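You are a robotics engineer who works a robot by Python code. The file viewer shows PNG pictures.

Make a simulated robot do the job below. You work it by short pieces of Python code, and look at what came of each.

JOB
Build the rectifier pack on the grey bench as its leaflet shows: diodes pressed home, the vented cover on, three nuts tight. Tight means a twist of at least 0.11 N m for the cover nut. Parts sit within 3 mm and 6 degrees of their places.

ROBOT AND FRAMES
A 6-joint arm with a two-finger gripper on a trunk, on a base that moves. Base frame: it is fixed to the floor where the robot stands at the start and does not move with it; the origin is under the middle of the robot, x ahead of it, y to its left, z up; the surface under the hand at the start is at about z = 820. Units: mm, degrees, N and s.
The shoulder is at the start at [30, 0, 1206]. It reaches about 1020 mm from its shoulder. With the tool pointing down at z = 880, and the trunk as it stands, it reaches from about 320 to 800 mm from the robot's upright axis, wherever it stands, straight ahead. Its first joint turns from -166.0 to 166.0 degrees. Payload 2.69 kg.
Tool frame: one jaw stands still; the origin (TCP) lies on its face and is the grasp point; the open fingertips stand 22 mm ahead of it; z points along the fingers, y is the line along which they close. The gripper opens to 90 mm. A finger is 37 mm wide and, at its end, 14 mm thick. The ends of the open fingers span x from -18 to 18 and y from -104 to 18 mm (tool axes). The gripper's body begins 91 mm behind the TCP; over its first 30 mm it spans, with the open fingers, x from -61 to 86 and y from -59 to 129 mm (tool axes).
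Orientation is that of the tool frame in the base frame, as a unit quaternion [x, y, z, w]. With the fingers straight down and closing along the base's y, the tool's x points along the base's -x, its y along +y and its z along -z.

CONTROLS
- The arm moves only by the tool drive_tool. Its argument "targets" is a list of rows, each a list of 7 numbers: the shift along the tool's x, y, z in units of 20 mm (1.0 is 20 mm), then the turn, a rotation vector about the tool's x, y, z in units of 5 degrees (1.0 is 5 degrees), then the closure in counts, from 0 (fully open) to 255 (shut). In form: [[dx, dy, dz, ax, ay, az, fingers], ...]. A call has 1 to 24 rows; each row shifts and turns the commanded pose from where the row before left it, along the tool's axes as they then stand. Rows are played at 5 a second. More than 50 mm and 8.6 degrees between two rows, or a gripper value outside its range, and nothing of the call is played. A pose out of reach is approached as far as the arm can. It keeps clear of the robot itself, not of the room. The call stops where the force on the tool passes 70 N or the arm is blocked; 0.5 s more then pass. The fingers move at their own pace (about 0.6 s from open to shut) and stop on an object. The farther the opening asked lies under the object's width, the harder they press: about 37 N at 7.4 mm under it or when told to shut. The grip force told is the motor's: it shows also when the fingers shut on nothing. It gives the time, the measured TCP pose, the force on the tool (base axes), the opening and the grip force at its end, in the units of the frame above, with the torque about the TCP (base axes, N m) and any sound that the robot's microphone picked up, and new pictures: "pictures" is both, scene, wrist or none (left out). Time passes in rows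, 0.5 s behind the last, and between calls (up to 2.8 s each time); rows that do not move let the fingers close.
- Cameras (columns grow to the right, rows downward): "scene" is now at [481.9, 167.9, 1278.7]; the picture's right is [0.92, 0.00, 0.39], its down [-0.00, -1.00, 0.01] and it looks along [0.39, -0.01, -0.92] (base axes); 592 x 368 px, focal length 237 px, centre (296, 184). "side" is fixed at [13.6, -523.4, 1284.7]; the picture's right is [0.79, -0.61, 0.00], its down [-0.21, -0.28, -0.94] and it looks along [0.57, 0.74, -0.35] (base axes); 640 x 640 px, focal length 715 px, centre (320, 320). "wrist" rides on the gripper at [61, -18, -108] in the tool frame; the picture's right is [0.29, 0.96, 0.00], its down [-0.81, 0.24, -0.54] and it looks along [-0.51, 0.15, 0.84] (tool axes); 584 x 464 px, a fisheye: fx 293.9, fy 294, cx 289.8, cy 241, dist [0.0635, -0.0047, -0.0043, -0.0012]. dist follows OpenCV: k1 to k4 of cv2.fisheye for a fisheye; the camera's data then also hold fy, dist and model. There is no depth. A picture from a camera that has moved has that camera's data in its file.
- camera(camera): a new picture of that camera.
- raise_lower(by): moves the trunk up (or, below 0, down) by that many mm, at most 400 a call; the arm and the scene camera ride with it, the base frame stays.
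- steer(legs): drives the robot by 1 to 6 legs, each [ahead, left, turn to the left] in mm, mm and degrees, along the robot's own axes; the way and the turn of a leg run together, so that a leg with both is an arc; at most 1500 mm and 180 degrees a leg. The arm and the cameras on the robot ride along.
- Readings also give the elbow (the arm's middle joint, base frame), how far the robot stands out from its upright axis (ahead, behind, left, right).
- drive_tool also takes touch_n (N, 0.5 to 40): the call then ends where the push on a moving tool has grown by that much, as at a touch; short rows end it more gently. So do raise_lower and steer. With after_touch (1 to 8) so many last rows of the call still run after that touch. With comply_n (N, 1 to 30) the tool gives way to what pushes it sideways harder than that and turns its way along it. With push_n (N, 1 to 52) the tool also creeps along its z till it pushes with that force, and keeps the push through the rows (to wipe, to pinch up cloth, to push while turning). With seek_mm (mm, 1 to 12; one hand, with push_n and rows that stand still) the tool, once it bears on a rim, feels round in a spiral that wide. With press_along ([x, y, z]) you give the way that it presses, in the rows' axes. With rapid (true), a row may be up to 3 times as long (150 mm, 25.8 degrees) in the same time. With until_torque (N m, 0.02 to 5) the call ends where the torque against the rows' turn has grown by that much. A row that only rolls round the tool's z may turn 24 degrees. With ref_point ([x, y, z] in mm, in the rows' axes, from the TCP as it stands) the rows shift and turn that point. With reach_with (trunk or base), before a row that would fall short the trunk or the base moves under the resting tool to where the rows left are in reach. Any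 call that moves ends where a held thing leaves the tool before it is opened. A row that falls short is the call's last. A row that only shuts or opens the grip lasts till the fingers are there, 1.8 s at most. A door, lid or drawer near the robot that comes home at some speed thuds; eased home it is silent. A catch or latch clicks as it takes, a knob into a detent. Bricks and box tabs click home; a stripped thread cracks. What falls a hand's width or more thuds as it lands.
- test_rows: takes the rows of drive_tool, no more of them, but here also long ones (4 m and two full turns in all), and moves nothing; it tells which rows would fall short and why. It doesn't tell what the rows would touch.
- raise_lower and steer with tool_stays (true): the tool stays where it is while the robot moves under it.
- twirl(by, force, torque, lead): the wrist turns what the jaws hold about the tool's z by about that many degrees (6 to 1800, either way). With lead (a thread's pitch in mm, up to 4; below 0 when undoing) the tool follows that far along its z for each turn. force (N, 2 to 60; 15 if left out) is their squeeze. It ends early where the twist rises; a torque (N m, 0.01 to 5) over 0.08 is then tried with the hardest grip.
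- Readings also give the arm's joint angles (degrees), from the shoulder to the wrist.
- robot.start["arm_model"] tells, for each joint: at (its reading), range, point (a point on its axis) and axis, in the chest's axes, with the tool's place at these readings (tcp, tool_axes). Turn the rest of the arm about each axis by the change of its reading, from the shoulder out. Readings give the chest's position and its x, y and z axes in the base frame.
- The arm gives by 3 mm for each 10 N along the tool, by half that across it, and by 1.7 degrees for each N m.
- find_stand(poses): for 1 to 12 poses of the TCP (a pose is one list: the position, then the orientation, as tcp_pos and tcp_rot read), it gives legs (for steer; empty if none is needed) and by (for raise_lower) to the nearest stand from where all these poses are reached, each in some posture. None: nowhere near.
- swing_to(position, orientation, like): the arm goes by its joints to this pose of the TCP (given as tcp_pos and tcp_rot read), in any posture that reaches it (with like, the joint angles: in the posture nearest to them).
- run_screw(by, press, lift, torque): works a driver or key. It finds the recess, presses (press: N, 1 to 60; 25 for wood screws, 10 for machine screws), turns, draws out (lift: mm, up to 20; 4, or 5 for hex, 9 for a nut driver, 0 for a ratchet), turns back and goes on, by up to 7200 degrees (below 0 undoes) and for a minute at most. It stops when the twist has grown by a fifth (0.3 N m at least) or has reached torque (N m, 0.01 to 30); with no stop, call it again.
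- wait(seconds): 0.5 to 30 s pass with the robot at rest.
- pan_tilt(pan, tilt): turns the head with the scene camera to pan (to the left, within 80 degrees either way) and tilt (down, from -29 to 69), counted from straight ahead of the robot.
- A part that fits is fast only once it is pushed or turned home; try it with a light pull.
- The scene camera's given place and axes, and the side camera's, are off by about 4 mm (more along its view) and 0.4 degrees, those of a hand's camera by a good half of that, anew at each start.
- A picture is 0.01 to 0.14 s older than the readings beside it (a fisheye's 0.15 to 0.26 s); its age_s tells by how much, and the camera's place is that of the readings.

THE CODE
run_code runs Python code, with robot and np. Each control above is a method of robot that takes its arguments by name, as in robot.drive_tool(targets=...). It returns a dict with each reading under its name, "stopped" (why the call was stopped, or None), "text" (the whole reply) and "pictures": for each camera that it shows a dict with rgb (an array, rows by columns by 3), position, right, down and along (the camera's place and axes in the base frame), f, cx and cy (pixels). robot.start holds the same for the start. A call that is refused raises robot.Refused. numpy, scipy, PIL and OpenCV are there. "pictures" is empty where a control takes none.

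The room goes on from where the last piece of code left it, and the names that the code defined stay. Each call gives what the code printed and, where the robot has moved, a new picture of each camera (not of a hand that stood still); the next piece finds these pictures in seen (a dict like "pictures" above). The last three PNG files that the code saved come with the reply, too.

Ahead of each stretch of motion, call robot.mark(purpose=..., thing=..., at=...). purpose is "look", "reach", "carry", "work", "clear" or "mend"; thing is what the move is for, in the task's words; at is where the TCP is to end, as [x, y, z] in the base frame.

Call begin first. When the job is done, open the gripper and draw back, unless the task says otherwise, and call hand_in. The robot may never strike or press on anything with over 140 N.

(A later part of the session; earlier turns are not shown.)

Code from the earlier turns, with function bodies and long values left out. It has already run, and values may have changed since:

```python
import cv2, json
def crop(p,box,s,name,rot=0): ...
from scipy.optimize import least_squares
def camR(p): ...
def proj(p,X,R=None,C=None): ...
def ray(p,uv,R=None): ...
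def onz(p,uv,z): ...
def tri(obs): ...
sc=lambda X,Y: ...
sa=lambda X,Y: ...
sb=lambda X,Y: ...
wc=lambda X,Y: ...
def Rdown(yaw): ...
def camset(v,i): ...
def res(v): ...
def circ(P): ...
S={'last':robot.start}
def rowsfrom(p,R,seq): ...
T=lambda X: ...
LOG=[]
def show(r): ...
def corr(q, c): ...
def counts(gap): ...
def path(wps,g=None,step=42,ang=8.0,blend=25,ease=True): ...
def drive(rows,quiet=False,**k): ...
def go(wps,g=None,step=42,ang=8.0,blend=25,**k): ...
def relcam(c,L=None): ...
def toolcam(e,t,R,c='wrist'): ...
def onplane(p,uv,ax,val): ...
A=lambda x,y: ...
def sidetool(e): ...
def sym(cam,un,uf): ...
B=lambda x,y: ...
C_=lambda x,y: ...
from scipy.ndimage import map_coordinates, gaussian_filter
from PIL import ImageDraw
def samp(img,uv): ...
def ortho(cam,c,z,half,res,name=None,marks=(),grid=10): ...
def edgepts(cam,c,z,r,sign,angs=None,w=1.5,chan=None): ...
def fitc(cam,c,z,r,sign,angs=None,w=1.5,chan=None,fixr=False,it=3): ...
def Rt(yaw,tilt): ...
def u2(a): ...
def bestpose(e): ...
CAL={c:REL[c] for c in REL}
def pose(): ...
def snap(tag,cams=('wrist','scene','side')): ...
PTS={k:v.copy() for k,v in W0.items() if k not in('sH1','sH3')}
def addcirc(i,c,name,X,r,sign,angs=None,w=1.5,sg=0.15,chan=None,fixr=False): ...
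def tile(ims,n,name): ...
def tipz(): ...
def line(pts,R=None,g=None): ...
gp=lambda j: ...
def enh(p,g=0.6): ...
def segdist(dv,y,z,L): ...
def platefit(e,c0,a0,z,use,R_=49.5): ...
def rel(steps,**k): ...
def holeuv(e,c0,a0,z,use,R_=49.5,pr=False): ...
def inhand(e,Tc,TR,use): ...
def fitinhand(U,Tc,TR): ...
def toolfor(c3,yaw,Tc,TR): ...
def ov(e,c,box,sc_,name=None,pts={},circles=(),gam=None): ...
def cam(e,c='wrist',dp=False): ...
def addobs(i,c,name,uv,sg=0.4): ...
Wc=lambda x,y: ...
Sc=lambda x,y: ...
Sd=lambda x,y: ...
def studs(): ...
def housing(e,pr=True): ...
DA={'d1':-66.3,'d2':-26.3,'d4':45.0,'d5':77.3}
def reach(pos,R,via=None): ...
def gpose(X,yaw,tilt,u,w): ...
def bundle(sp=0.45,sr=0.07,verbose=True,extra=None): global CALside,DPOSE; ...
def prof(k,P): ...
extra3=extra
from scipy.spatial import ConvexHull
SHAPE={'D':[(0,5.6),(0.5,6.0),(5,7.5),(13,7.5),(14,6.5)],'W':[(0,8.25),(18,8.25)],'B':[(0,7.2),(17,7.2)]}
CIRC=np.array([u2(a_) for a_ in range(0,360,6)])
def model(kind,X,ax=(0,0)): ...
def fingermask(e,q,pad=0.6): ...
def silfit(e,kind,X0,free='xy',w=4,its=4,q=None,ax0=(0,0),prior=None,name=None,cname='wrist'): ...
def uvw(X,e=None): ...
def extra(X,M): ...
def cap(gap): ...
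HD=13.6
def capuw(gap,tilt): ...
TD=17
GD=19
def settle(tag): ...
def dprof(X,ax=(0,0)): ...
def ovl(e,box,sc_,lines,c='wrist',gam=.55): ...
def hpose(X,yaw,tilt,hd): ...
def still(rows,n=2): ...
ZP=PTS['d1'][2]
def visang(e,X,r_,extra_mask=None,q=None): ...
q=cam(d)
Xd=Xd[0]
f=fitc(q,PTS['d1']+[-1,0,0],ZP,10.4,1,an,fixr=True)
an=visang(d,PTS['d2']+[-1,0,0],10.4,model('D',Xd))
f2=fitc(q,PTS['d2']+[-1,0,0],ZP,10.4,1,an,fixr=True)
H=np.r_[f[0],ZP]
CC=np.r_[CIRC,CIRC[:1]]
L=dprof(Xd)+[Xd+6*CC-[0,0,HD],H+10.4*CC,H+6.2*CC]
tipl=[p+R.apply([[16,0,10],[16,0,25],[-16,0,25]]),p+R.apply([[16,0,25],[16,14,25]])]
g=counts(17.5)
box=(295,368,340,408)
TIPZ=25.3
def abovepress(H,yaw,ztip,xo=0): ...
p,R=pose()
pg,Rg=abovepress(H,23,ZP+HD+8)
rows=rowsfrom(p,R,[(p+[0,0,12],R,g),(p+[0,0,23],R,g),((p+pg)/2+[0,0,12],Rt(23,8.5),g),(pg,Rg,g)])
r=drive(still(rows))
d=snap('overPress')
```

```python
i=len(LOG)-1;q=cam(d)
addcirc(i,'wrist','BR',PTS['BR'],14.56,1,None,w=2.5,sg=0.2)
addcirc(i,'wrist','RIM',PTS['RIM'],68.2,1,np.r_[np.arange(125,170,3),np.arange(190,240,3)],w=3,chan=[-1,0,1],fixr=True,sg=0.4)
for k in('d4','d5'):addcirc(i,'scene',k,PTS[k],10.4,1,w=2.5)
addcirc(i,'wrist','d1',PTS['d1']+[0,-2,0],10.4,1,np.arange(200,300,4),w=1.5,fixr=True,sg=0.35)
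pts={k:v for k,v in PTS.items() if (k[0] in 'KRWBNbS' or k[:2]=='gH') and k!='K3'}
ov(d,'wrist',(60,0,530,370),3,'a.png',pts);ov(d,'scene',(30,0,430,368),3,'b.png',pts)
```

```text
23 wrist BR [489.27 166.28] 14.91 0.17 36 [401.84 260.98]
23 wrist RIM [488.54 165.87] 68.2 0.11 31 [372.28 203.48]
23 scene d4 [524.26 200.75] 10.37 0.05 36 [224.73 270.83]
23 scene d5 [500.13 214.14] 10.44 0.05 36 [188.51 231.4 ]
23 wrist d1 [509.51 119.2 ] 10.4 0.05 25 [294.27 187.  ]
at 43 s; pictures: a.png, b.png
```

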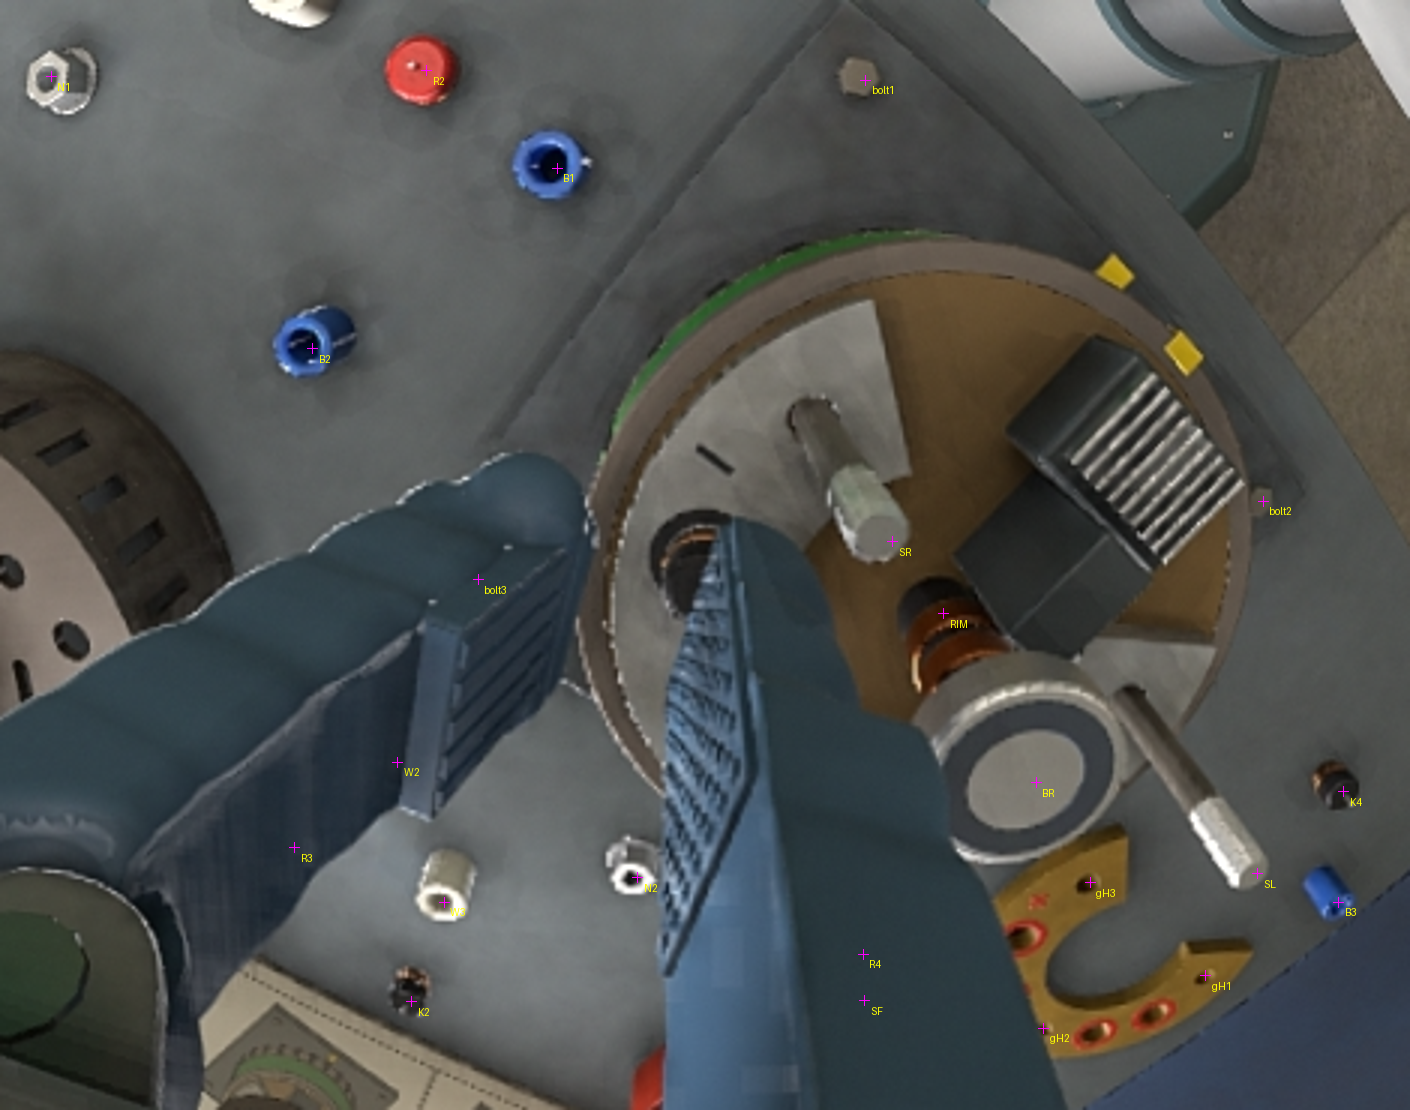

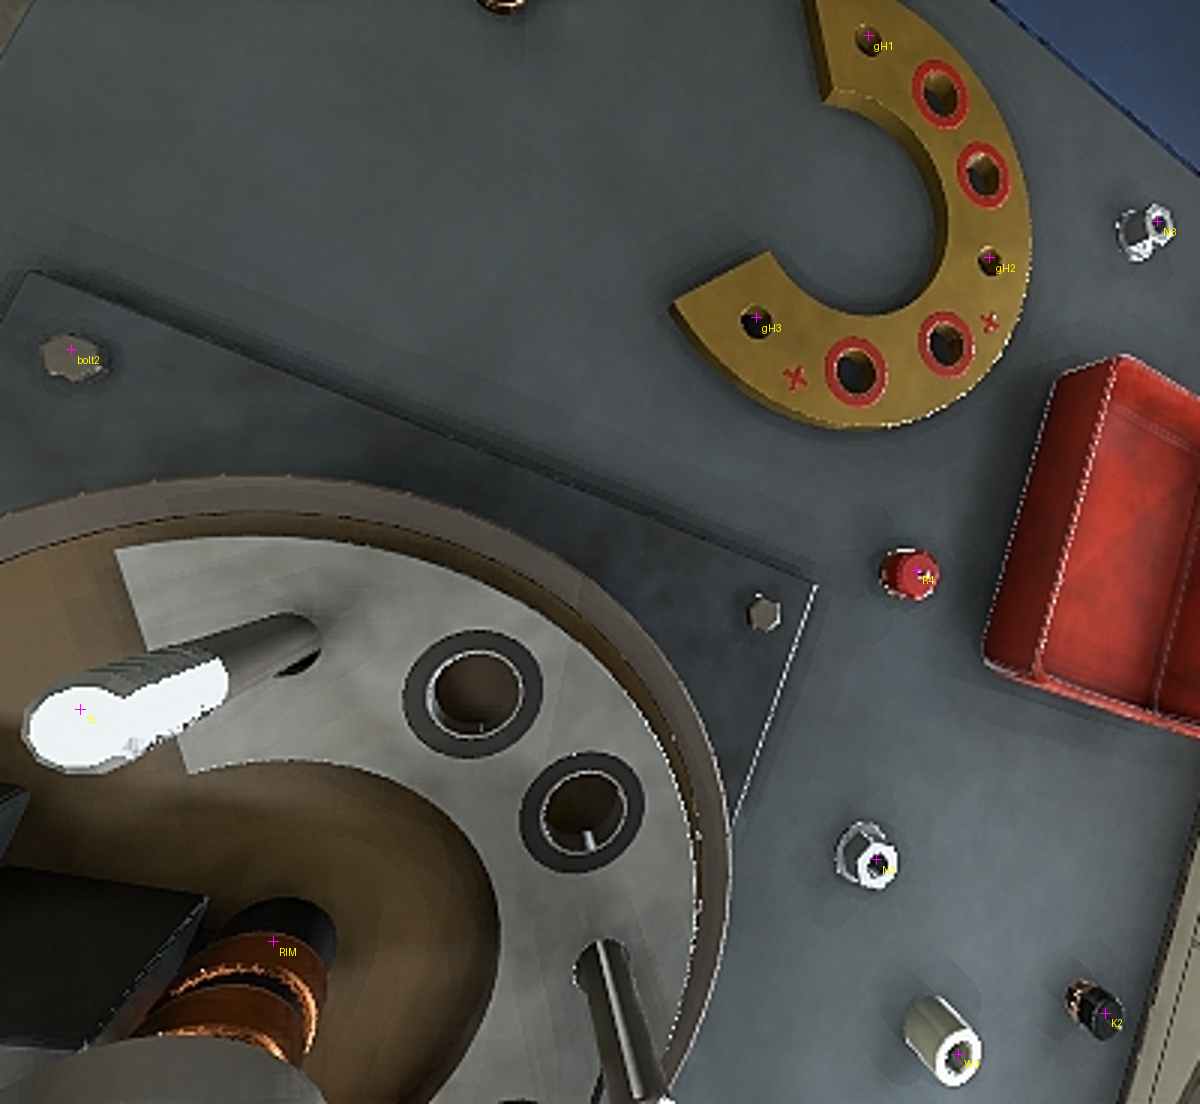

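```python
for k,u in dict(B1=(549,165),B2=(303,347),N1=(47,79),R2=(419,69),bolt1=(858,77),N2=(631,878),W3=(442,902),SR=(881,537),SL=(1248,872),K2=(410,1001)).items():addobs(i,'wrist',k,(60+u[0]/3,u[1]/3),0.35)
for k,u in dict(gH1=(869,40),gH2=(990,262),gH3=(757,322),bolt2=(71,356),N2=(877,865),N3=(1158,225),W3=(958,1059),R4=(916,575),K2=(1105,1019)).items():addobs(i,'scene',k,(30+u[0]/3,u[1]/3),0.35)
pg,Rg=abovepress(np.array([509.51,119.2]),23,0);p,R=pose();dxy=(pg-p)[:2];print(dxy)
r=rel([(*dxy,-1,g)]+[(0,0,-1.5,g)]*8,touch_n=2.5);print('tip z',pose()[0][2]-TIPZ,'diode top',ZP+HD)
```

```text
[ 1.61 -1.32]
{'stopped': "stopped in row 5: the force on the tool changed by as much as was asked; the commanded pose now lies on the row's line, as far along as the tool got", 't': 44.7, 'tcp_pos': [511.5, 116.5, 930.6], 'tcp_rot': [-0.201, 0.98, 0.002, 0.002], 'contact_force': [1.0, 0.1, 1.0], 'wrist_torque': [0.01, 0.03, -0.01], 'finger_gap': 17.3, 'grasp_force': 0.0, 'joint angles': [13.6, 34.1, 0.0, 130.3, 1.0, 15.4, -37.7]}
["joints allow a turn about the tool's z of: [210.0, -130.0]", "stopped in row 5: the force on the tool changed by as much as was asked; the commanded pose now lies on the row's line, as far along as the tool got"]
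tip z 905.3000000000001 diode top 900.5617261462373
at 45 s; pictures: scene, wrist, side
```

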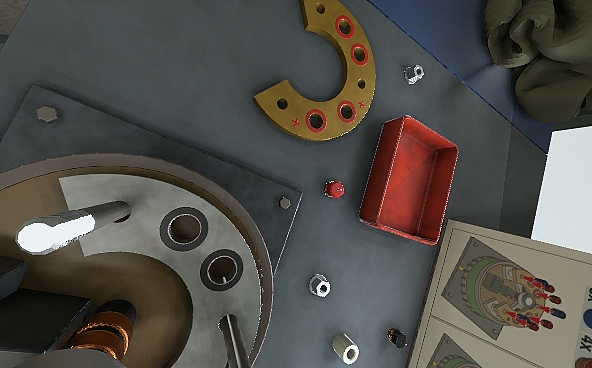

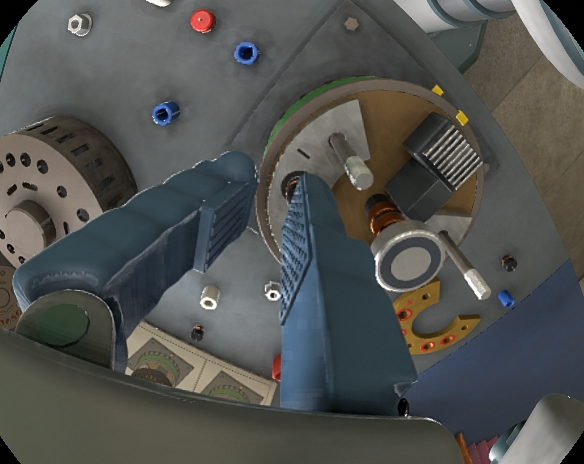

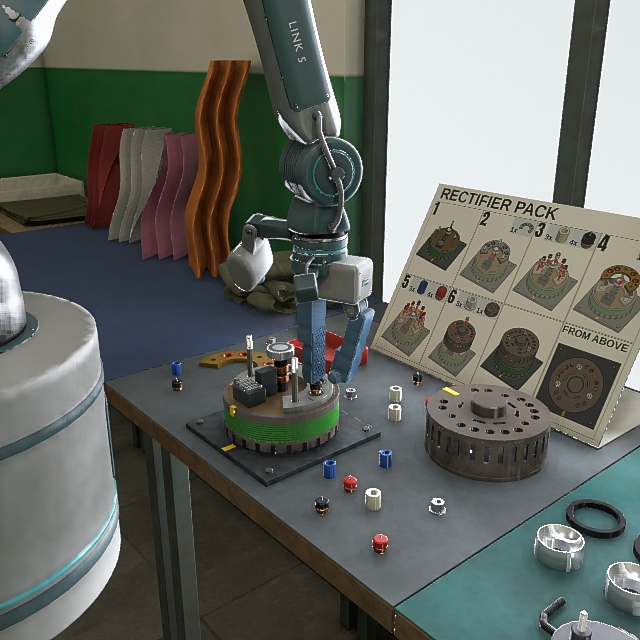

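```python
z0=pose()[0][2]
r=rel([(0,0,-1.5,g)]*10,touch_n=20);d=snap('press1');print('sunk',z0-pose()[0][2]);print(r['text'][:0])
tile([ov(d,'wrist',(250,130,340,220),8,gam=.6),ov(d,'side',(280,350,340,410),12,gam=.7)],2,'a.png')
```

```text
{'stopped': "stopped in row 10: the force on the tool changed by as much as was asked; the commanded pose now lies on the row's line, as far along as the tool got", 't': 47.4, 'tcp_pos': [513.0, 117.3, 925.3], 'tcp_rot': [-0.201, 0.98, 0.002, 0.002], 'contact_force': [1.5, -0.3, 2.0], 'wrist_torque': [0.05, -0.01, -0.02], 'finger_gap': 17.3, 'grasp_force': 0.0, 'joint angles': [13.6, 34.9, 0.0, 130.0, 1.1, 14.9, -37.7]}
["joints allow a turn about the tool's z of: [210.0, -130.0]", 'heard: snap', "stopped in row 10: the force on the tool changed by as much as was asked; the commanded pose now lies on the row's line, as far along as the tool got"]
sunk 5.060861687499937
at 47 s; pictures: scene, wrist, side, a.png
```

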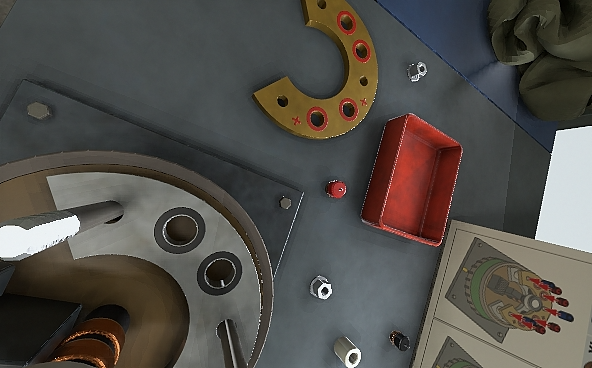

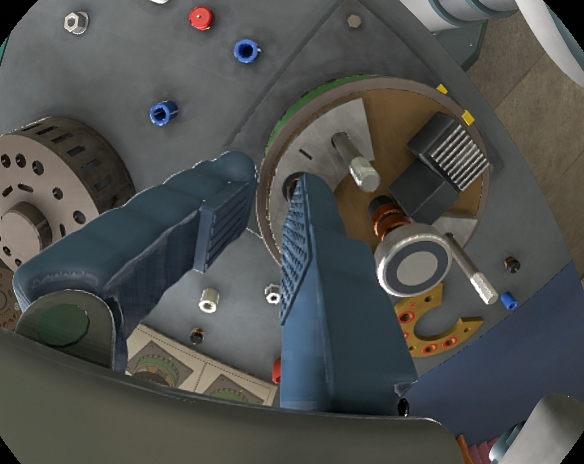

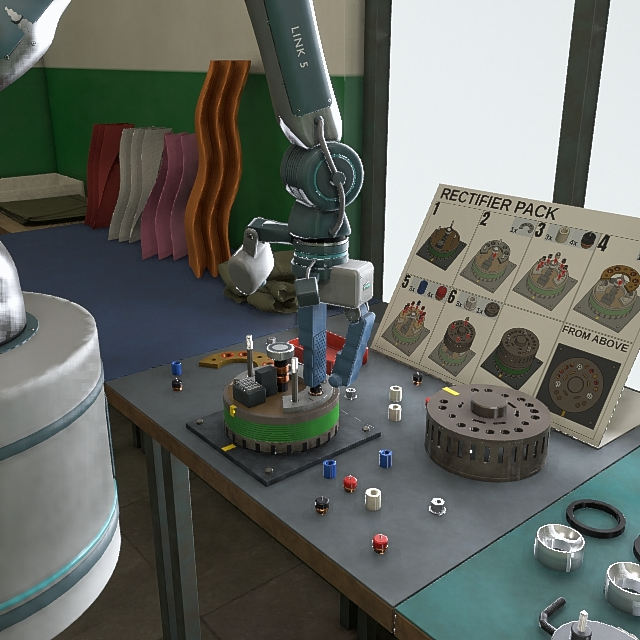

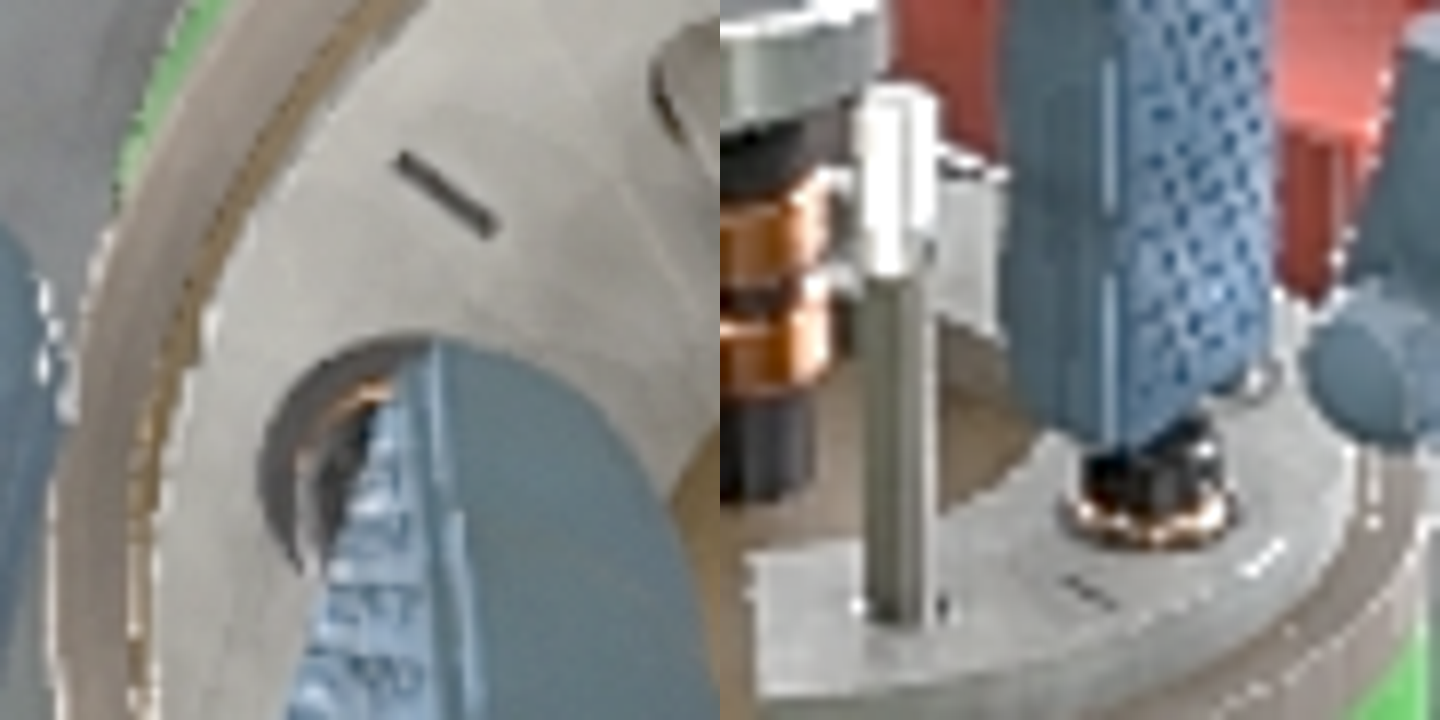

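```python
def extra(X,M):return np.r_[extra3(X,M),(X('hTip')[2]-22.3)/0.1,(X('hTip')[0]-X('hPa')[0]-0.8)/0.1]
o=bundle(sp=0.8,sr=0.1,extra=extra)
ZB=PTS['g0'][2]-7.5;ZP=PTS['d1'][2];HC=studs()[0];print('bench',ZB,studs(),PTS['BR'],PTS['hTip'],PTS['hPa'],CAL['wrist'][0])
for k in PTS:
    if k[0] in 'KRWBNd' and len(k)==2:print(k,PTS[k],end='; ')
for tag in('touchGrey','touchGrey2','onStuds','atK3','inD1','press1'):
    e=[x for x in LOG if x['tag']==tag][0];print(tag,bestpose(e)[0])
```

```text
mounts (wrist, scene, side, scene-world)
 [[-0.72 -0.25  0.12 -0.38 -0.25 -0.02]
 [ 2.96  3.35  1.39 -0.02  0.17  0.53]
 [ 0.08 -0.34  0.05  0.02 -0.07 -0.32]
 [ 0.95 -0.85  1.35  0.02 -0.19  0.62]] 
sd wrist [0.54 0.33 0.7  0.07 0.07 0.1 ]
11 wait [ 0.    0.   -0.   -0.   -0.   -0.01]
12 overStuds [-0.38 -0.3   0.45  0.04 -0.05 -0.02]
15 released [-0.09 -0.21 -0.83  0.03 -0.02 -0.1 ]
17 preK3still [-0.73  0.26 -0.81 -0.06 -0.06  0.04]
20 overD1 [ 1.05 -0.52  0.38 -0.02  0.05  0.02]
23 overPress [-0.94  1.5  -0.21 -0.04 -0.03 -0.02]
1002 aboveGrey [-0.03  0.78 -0.39  0.1   0.18  0.06]
1003 preGrey [ 0.36 -0.36 -0.43  0.03  0.13  0.19]
1012 overStuds [-0.82 -1.62  0.73  0.04  0.11  0.19]
{(0, 'scene'): 0.35, (0, 'side'): 0.35, (0, 'wrist'): 0.51, (1002, 'wrist'): 0.07, (1003, 'wrist'): 0.11, (3, 'scene'): 0.03, (2, 'scene'): 0.06, (1, 'scene'): 0.14, (4, 'wrist'): 0.08, (4, 'scene'): 0.05, (1012, 'wrist'): 0.21, (12, 'scene'): 0.19, (11, 'wrist'): 0.23, (11, 'scene'): 0.07, (12, 'side'): 0.29, (15, 'wrist'): 0.47, (15, 'scene'): 0.12, (1, 'side'): 0.78, (2, 'side'): 0.8, (17, 'wrist'): 0.48, (17, 'side'): 0.46, (20, 'wrist'): 0.37, (20, 'scene'): 0.23, (23, 'wrist'): 0.31, (23, 'scene'): 0.18}
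bench 817.2805343870482 (array([488.31, 167.61]), np.float64(49.86452495000906), [-105.13499320331931, 12.882396224611947, 108.98327255340146], np.float64(942.648737523687)) [488.23 167.62 938.28] [16.55  0.37 22.42] [ 15.68   0.09 -41.92] [  59.07  -19.93 -108.3 ]
R1 [428.31 -89.09 830.17]; K1 [422.18  -2.3  830.18]; W1 [472.69 -28.95 834.36]; R2 [472.66  10.35 830.18]; B1 [472.95  48.22 833.93]; B2 [540.96  24.8  833.94]; N1 [522.99 -77.88 827.64]; W2 [631.51 104.73 834.35]; W3 [672.98 145.72 834.33]; N2 [626.81 191.75 827.66]; R3 [690.72  94.42 830.17]; K2 [734.51 164.33 830.18]; K3 [734.06 117.11 830.18]; R4 [603.86 276.39 830.18]; N3 [649.95 431.31 827.65]; B3 [464.76 421.1  833.95]; K4 [438.44 367.69 830.18]; BR [488.23 167.62 938.28]; d1 [508.8  121.14 886.73]; d2 [533.31 144.92 886.72]; d4 [523.84 202.   886.7 ]; d5 [499.71 215.37 886.7 ]; touchGrey [818.74 382.97 846.13]
touchGrey2 [817.63 383.39 845.19]
onStuds [510.05 147.2  961.82]
atK3 [733.5  122.44 842.25]
inD1 [507.36 126.53 912.47]
press1 [512.4  116.98 925.54]
at 47 s; pictures: none, as the robot has not moved
```

```python
WD=25.0;UD=4.3   # depth of the bench below the TCP at touch; diode axis offset when gripped
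def approach(k,yaw,via,thing,kind='D',up=18,tilt=None,gap=None,u=None,w=None,Hh=None,xo=0,step=38):
    tilt=TD if tilt is None else tilt;gap=GD if gap is None else gap;u=UD+0.8 if u is None else u;w=WD if w is None else w;Hh=Hh or SHAPE[kind][-1][0]
    pg,Rg=hpose(np.r_[PTS[k][:2],ZB],yaw,tilt,(xo,u,w))
    robot.mark(purpose='reach',thing=thing,at=[float(x) for x in pg])
    rows=path(via+[(pg+[0,0,up+28],Rg),(pg+[0,0,up],Rg)],counts(gap),step=step,blend=22)
    r=drive(still(rows),quiet=True)
    if r['stopped']:show(r)
    d=snap('pre'+k);v=silfit(d,kind,np.r_[PTS[k][:2],ZB+Hh]);print('offset from plan',uvw(v)-[xo,u,w+up-Hh]);S['v']=v[:3];return d
p,R=pose()
d=approach('K2',10,[(p+[6,-3,25],R),((640,140,925),Rt(15,10))],'black diode');S['im'].save('a.png')
```

```text
fit [735.75 164.1  830.88   0.     0.  ] n 45 med 0.3
offset from plan [-1.44  0.64 -1.71]
at 50 s; pictures: scene, wrist, side, a.png
```

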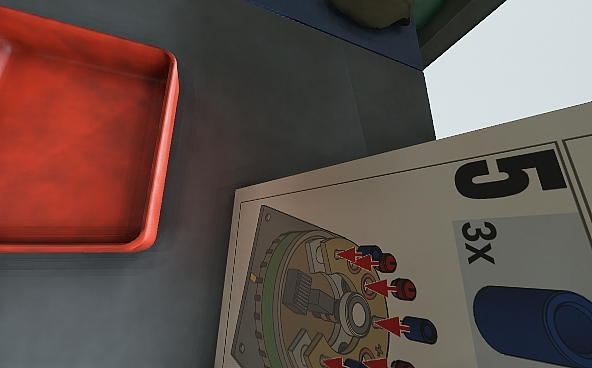

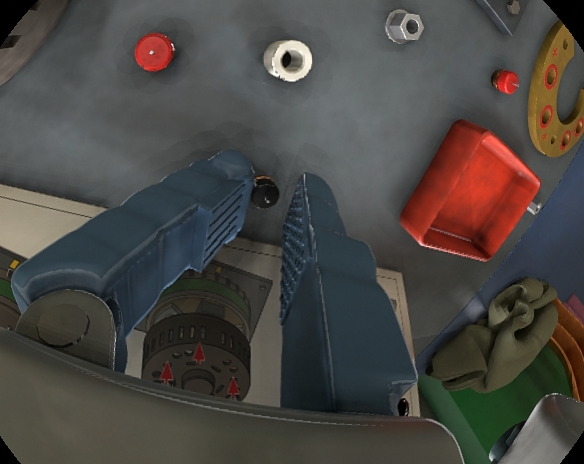

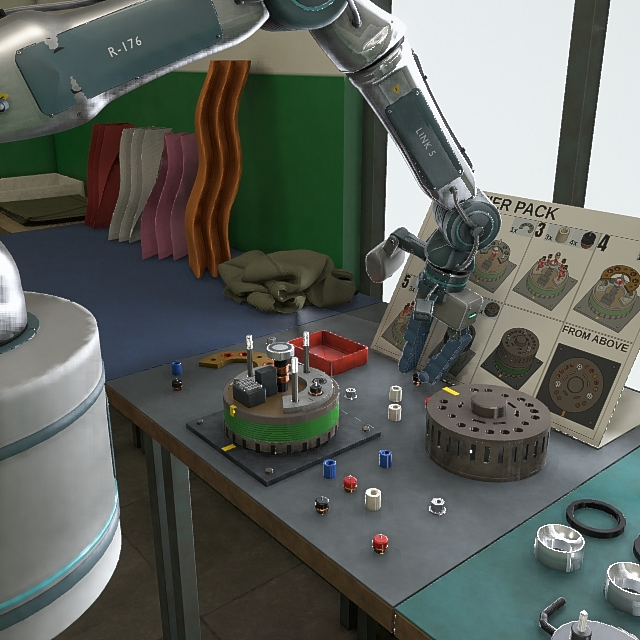

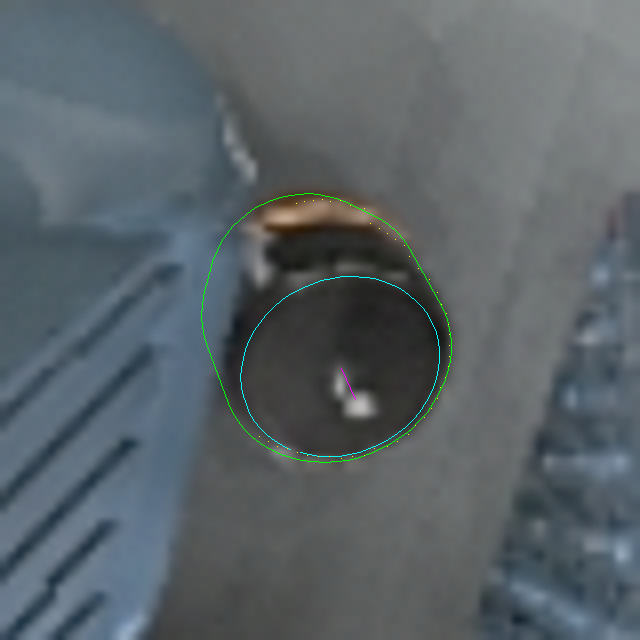

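```python
PIN=5.3
def pinblob(e,X,rad=5,q=None):
    q=q or cam(e);u=proj(q,np.array(X)+[0,0,PIN])[0];g_=gaussian_filter(q['rgb'].astype(float).min(2),1.0)
    yy,xx=np.mgrid[:g_.shape[0],:g_.shape[1]];m=(xx+.5-u[0])**2+(yy+.5-u[1])**2<rad**2
    j=np.unravel_index(np.argmax(np.where(m,g_,-1)),g_.shape);m2=(xx-j[1])**2+(yy-j[0])**2<=5
    wgt=np.clip(g_-0.6*g_[j],0,None)*m2;uv=np.array([(wgt*xx).sum(),(wgt*yy).sum()])/wgt.sum()+.5
    return onz(q,uv,X[2]+PIN)-[0,0,PIN],uv
def view(e,X,kind='D',extra_lines=(),half=32,sc_=10):
    c=proj(cam(e),np.array(X)-[0,0,4])[0].astype(int);box=(c[0]-half,c[1]-half,c[0]+half,c[1]+half)
    if kind=='D':L=dprof(X)
    else:
        Hh,r_=SHAPE[kind][-1];L=[X+r_*CC,X+4.3*CC,X+r_*CC-[0,0,Hh],np.array([X,X+[0,0,.1]])]
    return ovl(e,box,sc_,L+list(extra_lines),gam=.6)
def descend(yaw,kind='D',tilt=None,u=None,w=None,xo=0,touch=True):
    tilt=TD if tilt is None else tilt;u=UD+0.8 if u is None else u;w=WD if w is None else w
    X=S['v'];pg,Rg=hpose(np.r_[X[:2],ZB],yaw,tilt,(xo,u,w));p,R=pose();g=S['g'];back=-u2(yaw-90)
    zs=(4,2.5,1,-0.5,-2,-3.5) if touch else (3,0,0,0)
    r=drive(rowsfrom(p,R,[(pg+[0,0,11]+0.5*back,Rg,g),(pg+[0,0,6.5]+0.3*back,Rg,g)]+[(pg+[0,0,z],Rg,g) for z in zs]),touch_n=2.5,quiet=True)
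    print(r['stopped'] and r['stopped'][:20],r['contact_force'],r['wrist_torque'],'dz',pose()[0][2]-pg[2])
    return snap('at')
def closeon(yaw,du,gap):
    out=u2(yaw-90);g=counts(gap)
    st=([(*(du*out[:2]),0,S['g']),(0,0,0,S['g'])] if abs(du)>0.4 else [])+[(0,0,0,g)]*3
    r=rel(st,quiet=True);print('gap',r['finger_gap'],'grip',r['grasp_force'],r['contact_force'],r['stopped']);return snap('grip')
def diode_at(d):
    X0=np.r_[S['v'][:2],ZB+HD];Xp,uv=pinblob(d,X0,rad=6);v=silfit(d,'D',Xp,w=2)[:3];print('pin',uvw(Xp),'outline',uvw(v));return Xp,v
print('pin',pinblob(d,S['v'])[0],S['v'])
d=descend(10);Xp,v=diode_at(d);im1=view(d,Xp)
hx=uvw((Xp+v)/2);du=hx[1]-UD
assert abs(du)<2.5 and np.linalg.norm(Xp-v)<1.2
d=closeon(10,du,11.6);Xp,uv=pinblob(d,Xp,rad=5);print(uvw(Xp),uv);tile([im1,view(d,Xp)],2,'a.png')
```

```text
pin [735.46 163.78 830.88] [735.75 164.1  830.88]
stopped in row 8: th [0.1, -0.4, 1.4] [-0.05, -0.01, 0.01] dz -0.08053438704814653
fit [735.83 164.37 830.88   0.     0.  ] n 60 med 0.42
pin [-0.55  5.76 12.06] outline [-0.85  5.46 12.06]
gap 14.5 grip 12.9 [0.3, 1.0, 0.0] None
[-0.58  4.81 11.8 ] [278.62 218.33]
at 53 s; pictures: scene, wrist, side, a.png
```

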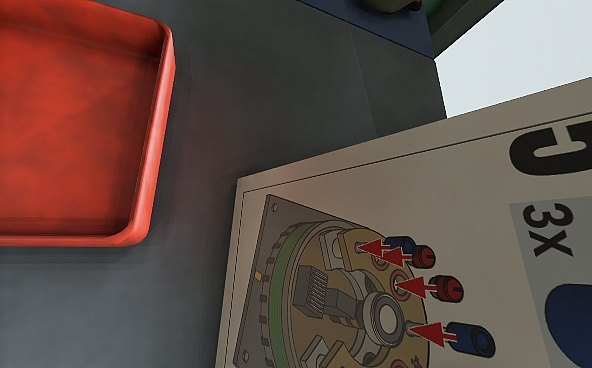

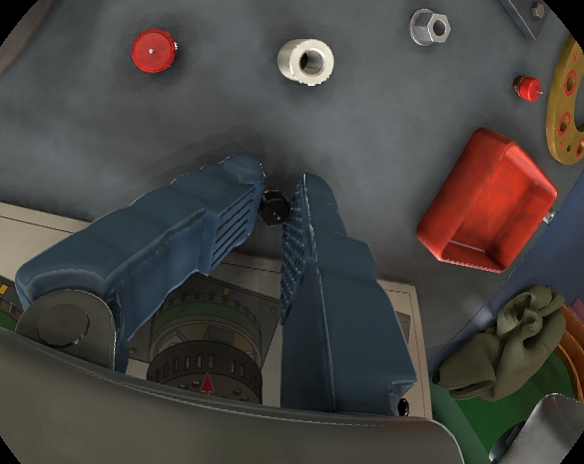

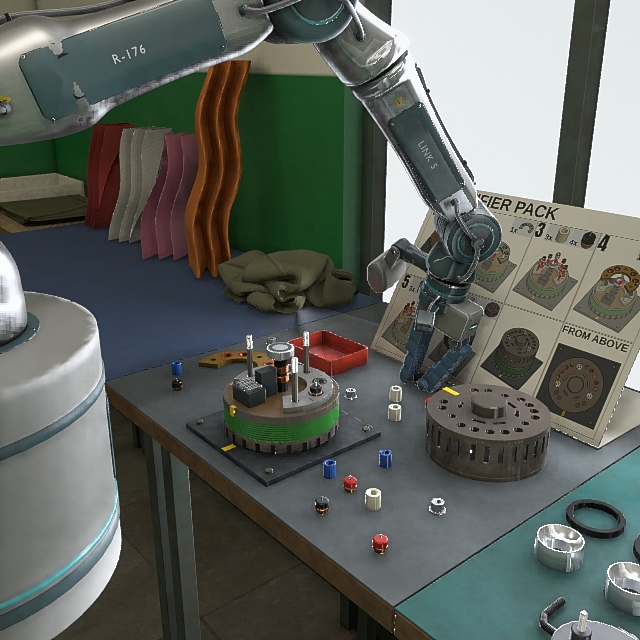

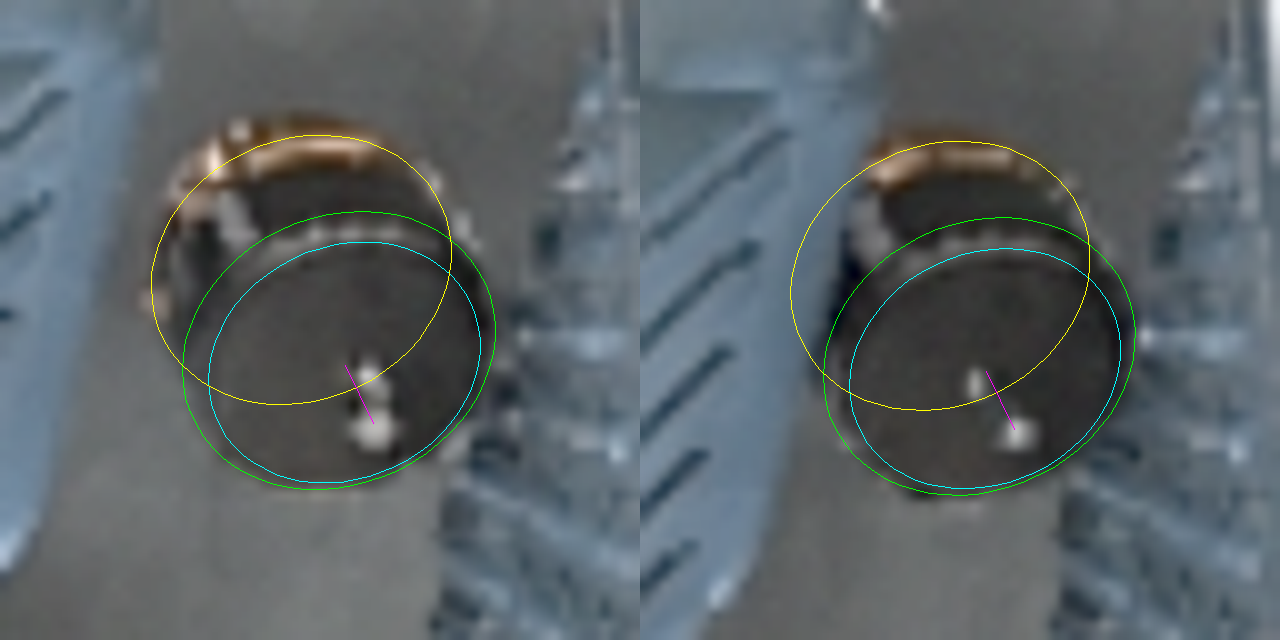

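```python
def heldpt(e,hd):
    p,R=bestpose(e);y=R.apply([0,-1,0]);y[2]=0;y/=np.linalg.norm(y);x=R.apply([1,0,0]);x[2]=0;x/=np.linalg.norm(x)
    return p+hd[0]*x+hd[1]*y-[0,0,hd[2]]
def ringfit(e,H,Xd,red=False,r_=10.4):
    q=cam(e);best=None;ch=[-1,1,0] if red else None
    for dx in(-1.5,0,1.5):
        for dy in(-1.5,0,1.5):
            H0=H+[dx,dy,0];an=visang(e,H0,r_,model('D',Xd))
            if len(an)<8:continue
            try:f=fitc(q,H0,H[2],r_,1,an,w=1.3,chan=ch,fixr=True)
            except Exception:continue
            an=np.radians(visang(e,np.r_[f[0],H[2]],r_,model('D',Xd)))
            if len(an)<8:continue
            P=lambda rr:samp(q['rgb'],proj(q,np.c_[f[0][0]+rr*np.cos(an),f[0][1]+rr*np.sin(an),np.full(len(an),H[2])]))@np.array(ch or [.3,.5,.2])
            sc_=np.percentile(P(r_+.6)-P(r_-.6),30)
            if best is None or sc_>best[0]:best=(sc_,f)
    f=best[1];print('ring',f[0],'res',round(f[2],2),'n',f[3],'contrast',round(best[0]));return np.r_[f[0],H[2]]
def overhole(k,yaw,hd,via,thing,red=False,up=3.5):
    H=PTS[k];pg,Rg=hpose(H+[0,0,HD+up],yaw,TD,hd)
    robot.mark(purpose='carry',thing=thing,at=[float(x) for x in pg-[0,0,up]])
    r=drive(still(path(via(pg,Rg)+[(pg+[0,0,22],Rg),(pg,Rg)],S['g'],step=36,blend=25)),quiet=True);print(r['stopped'],r['finger_gap'])
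    return lookhole(k,hd,red)
def lookhole(k,hd,red=False):
    d=snap('over'+k);Xd,uv=pinblob(d,heldpt(d,hd),rad=4);print('in hand',uvw(Xd),uv);H=ringfit(d,PTS[k],Xd,red);S['H']=H;S['Xd']=Xd
    print('hole - diode',(H-Xd)[:2],'height',Xd[2]-HD-H[2]);S['im']=view(d,Xd,extra_lines=[H+10.4*CC,H+6.2*CC],half=36,sc_=9);return d
hd=np.array([-0.6,4.7,11.6]);p,R=pose()
d=overhole('d2',63,hd,lambda pg,Rg:[(p+[-6,-2,45],R),(pg+60*u2(-22)+[0,0,28],Rg)],'black diode');S['im'].save('a.png')
```

```text
None 14.5
in hand [-0.21  5.57 11.6 ] [277.28 217.72]
ring [532.45 145.43] res 0.06 n 12 contrast 43
hole - diode [-0.81  2.09] height 3.6274430205994577
at 56 s; pictures: scene, wrist, side, a.png
```

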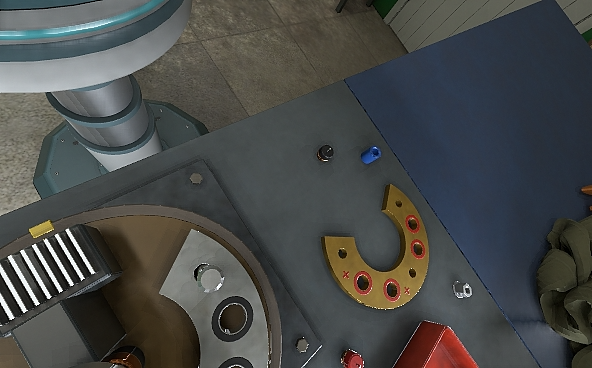

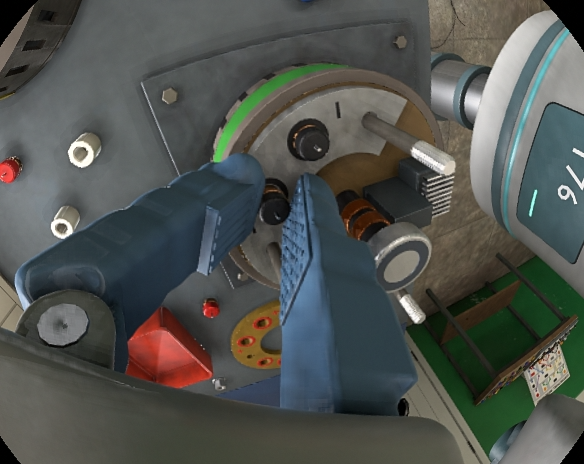

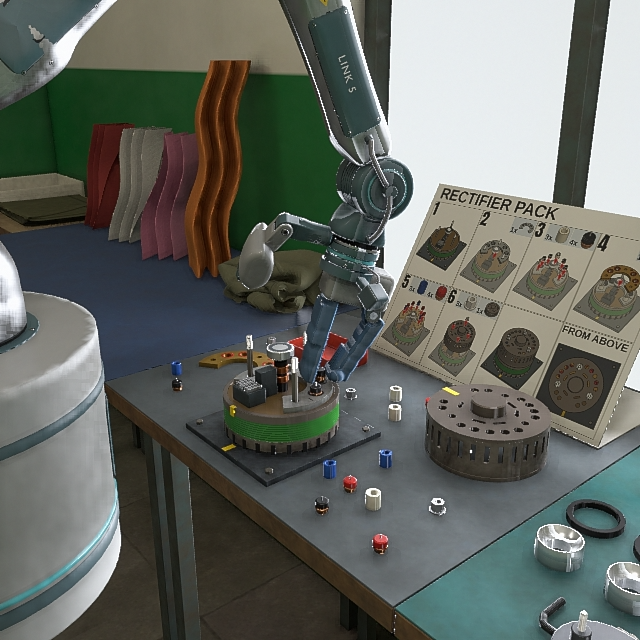

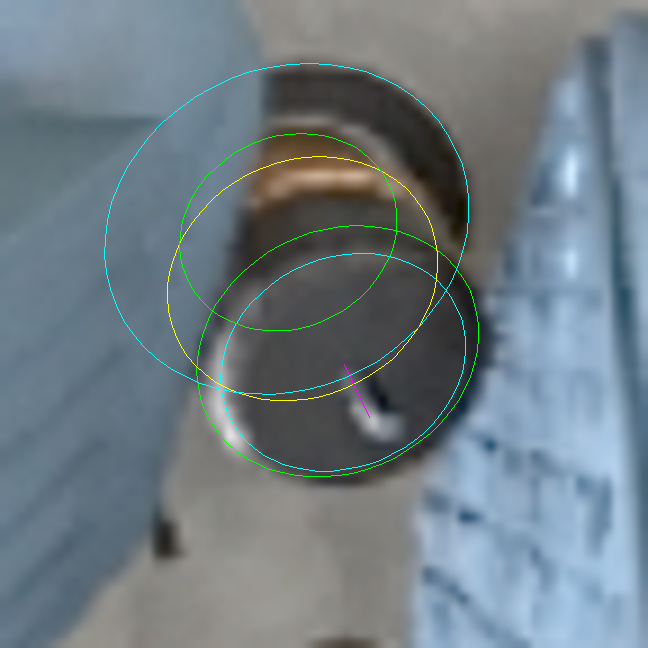

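```python
PC0=circ([PTS[k] for k in DA])[0];PANG={k:float(np.degrees(np.arctan2(*(PTS[k][:2]-PC0)[::-1]))) for k in DA};print(PC0,PANG,circ([PTS[k] for k in DA])[1])
PLATE=dict(c=PC0.copy(),z=ZP,a=0.0,red=False,seated=['d1'],sleeves=[])
def platemask(e,q,Xd=None):
    m=fingermask(e,q);p,R=bestpose(e)
    def fill(Pw):
        U=proj(q,Pw);cv2.fillConvexPoly(m,np.round(U[ConvexHull(U).vertices]-.5).astype(np.int32),1)
    c=cap(e['r']['finger_gap']);pv=np.array([0,-47.5,-83.3]);ax=(c-pv)/np.linalg.norm(c-pv);nn=np.array([0,-ax[2],ax[1]])
    fill(p+R.apply([pv+ax*l+nn*t+[x,0,0] for l in(0,92) for t in(-11,22) for x in(-16,16)]))
    fill(p+R.apply([(x,y,z) for x in(-16.5,16.5) for y in(0,25) for z in(-90,-22)]))
    if Xd is not None:fill(model('D',Xd))
    z=PLATE['z']
    for k in PLATE['seated']:fill(model('D',np.r_[PLATE['c'],z+8.6]+50*u2(PANG[k]+PLATE['a']))[120:])
    for k in('SR','SF','SL'):fill(np.r_[PTS[k]+4.2*CIRC,np.r_[PTS[k][:2],z]+4.2*CIRC])
    fill(np.r_[PTS['BR']+17.8*CIRC,PTS['BR']-[0,0,11]+17.8*CIRC]);fill(np.r_[PTS['BR']+9.5*CIRC,PTS['RIM']+9.5*CIRC])
    return cv2.dilate(m,np.ones((4,4),np.uint8))
def platefit2(e,Xd=None,draw=True):
    q=cam(e);m=platemask(e,q,Xd);z=PLATE['z'];v=np.r_[PLATE['c'],PLATE['a']];ch=np.array([-1,1.6,0] if PLATE['red'] else [.3,.5,.2])
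    def geo(v):
        P=[];N=[];K=[]
        for k in DA:
            a=np.array([u2(x) for x in range(0,360,6)]);P.append(np.r_[v[:2],z]+50*u2(PANG[k]+v[2])+10.4*a);N.append(a);K+=[k]*len(a)
        return np.concatenate(P),np.concatenate(N),np.array(K)
    def vis(P):
        U=proj(q,P).astype(int);ok=(U[:,0]>3)&(U[:,0]<580)&(U[:,1]>3)&(U[:,1]<400);ok[ok]=m[U[ok,1],U[ok,0]]==0;return ok
    best=None
    for dx in np.arange(-3,3.1,.5):
        for dy in np.arange(-3,3.1,.5):
            P,N,K=geo(v+[dx,dy,0]);ok=vis(P)
            sc_=((samp(q['rgb'],proj(q,P[ok]+.6*N[ok]))-samp(q['rgb'],proj(q,P[ok]-.6*N[ok])))@ch).sum() if False else 0
            U1=(proj(q,P[ok]+.6*N[ok])-.5);U0=(proj(q,P[ok]-.6*N[ok])-.5);G=S.setdefault('gcache',{}).get(id(e))
            if G is None:G=S['gcache'][id(e)]=q['rgb'].astype(float)@ch
            sc_=np.clip(map_coordinates(G,U1.T[::-1],order=1)-map_coordinates(G,U0.T[::-1],order=1),-30,40).sum()
            if best is None or sc_>best[0]:best=(sc_,dx,dy)
    v=v+[best[1],best[2],0];ts=np.arange(-1,1.01,.05)
    for it in range(3):
        P,N,K=geo(v);ok=vis(P);P,N,K=P[ok],N[ok],K[ok]
        V=map_coordinates(G,(proj(q,(P[:,None]+ts[None,:,None]*N[:,None]).reshape(-1,3))-.5).T[::-1],order=3).reshape(len(P),-1)
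        Gd=np.gradient(gaussian_filter(V,(0,3),mode='nearest'),axis=1);j=Gd.argmax(1);k2=(j>1)&(j<len(ts)-2)&(Gd.max(1)>0.5);E=(P+ts[j][:,None]*N)[k2];Kk=K[k2]
        f=lambda x:np.r_[np.linalg.norm(E[:,:2]-np.array([x[:2]+50*u2(PANG[k]+x[2])[:2] for k in Kk]),axis=1)-10.4,(x[2]-PLATE['a'])*0.15]
        o=least_squares(f,v,loss='cauchy',f_scale=.15);v=o.x
    print('plate',v[:2]-PLATE['c'],'yaw',round(v[2],2),{k:int((Kk==k).sum()) for k in DA},'res',round(float(np.median(np.abs(o.fun))),2))
    S['E']=E;return {k:np.r_[v[:2],z]+50*u2(PANG[k]+v[2]) for k in DA}
def lookhole(k,hd,red=False,d=None):
    d=d or snap('over'+k);X0=heldpt(d,hd);v=silfit(d,'D',X0,w=1.6,prior=[.5,.5,1,1,1])[:3];Xp,uv=pinblob(d,X0,rad=4);print('in hand: outline',uvw(v,d),'pin',uvw(Xp,d))
    Xd=(X0+v)/2;H=platefit2(d,Xd)[k];S['H']=H;S['Xd']=Xd
    print('hole - diode',(H-Xd)[:2],'height',Xd[2]-HD-H[2]);S['im']=view(d,Xd,extra_lines=[H+10.4*CC,H+6.2*CC],half=36,sc_=9);return d
d=lookhole('d2',hd,d=d);im=ov(d,'wrist',(230,105,340,260),4.18,None,{'':X for X in S['E']});D=ImageDraw.Draw(im)
for u in (proj(cam(d),S['E'])-[230,105])*4.18:D.point(tuple(u),fill='lime')
tile([S['im'],im],2,'a.png')
```

```text
[488.43 166.75] {'d1': -65.92671274388125, 'd2': -25.9383766520489, 'd4': 44.87306896587787, 'd5': 76.94126414909255} 49.933108152089105
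fit [532.43 144.35 903.94   0.     0.  ] n 37 med 0.36
in hand: outline [-0.72  4.38 11.6 ] pin [-0.21  5.57 11.6 ]
plate [-0.91  0.63] yaw -0.29 {'d1': 40, 'd2': 14, 'd4': 0, 'd5': 0} res 0.05
hole - diode [-0.18  1.06] height 3.6148103569233854
at 56 s; pictures: a.png
```

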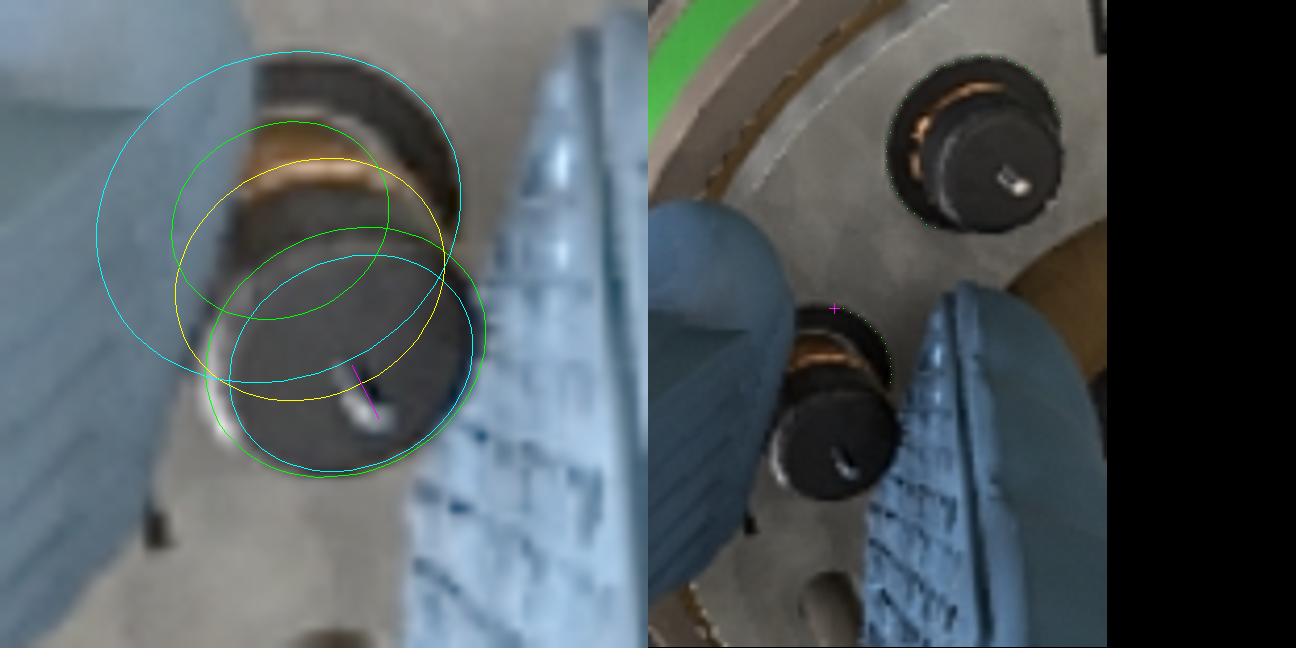

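```python
def insert(k,hd):
    e=(S['H']-S['Xd'])[:2];h=S['Xd'][2]-HD-S['H'][2];g=S['g'];z0=pose()[0][2]
    n=int(np.ceil(h+3.5))
    r=rel([(*e,-1,g)]+[(0,0,-1,g)]*n,touch_n=3,quiet=True);print(r['stopped'] and r['stopped'][:18],r['contact_force'],r['finger_gap'])
    d=lookhole(k,hd);print('went down',z0-pose()[0][2]);return d
d=insert('d2',hd);S['im'].save('a.png')
```

```text
stopped in row 5:  [0.2, 0.1, -1.0] 14.5
fit [532.46 145.87 901.24   0.     0.  ] n 37 med 0.39
in hand: outline [-0.72  4.24 11.6 ] pin [-0.6   5.13 11.6 ]
plate [-0.89  0.84] yaw 0.18 {'d1': 42, 'd2': 15, 'd4': 0, 'd5': 0} res 0.08
hole - diode [-0.07  0.15] height 0.9115911802638266
went down 2.703219176659559
at 58 s; pictures: scene, wrist, side, a.png
```

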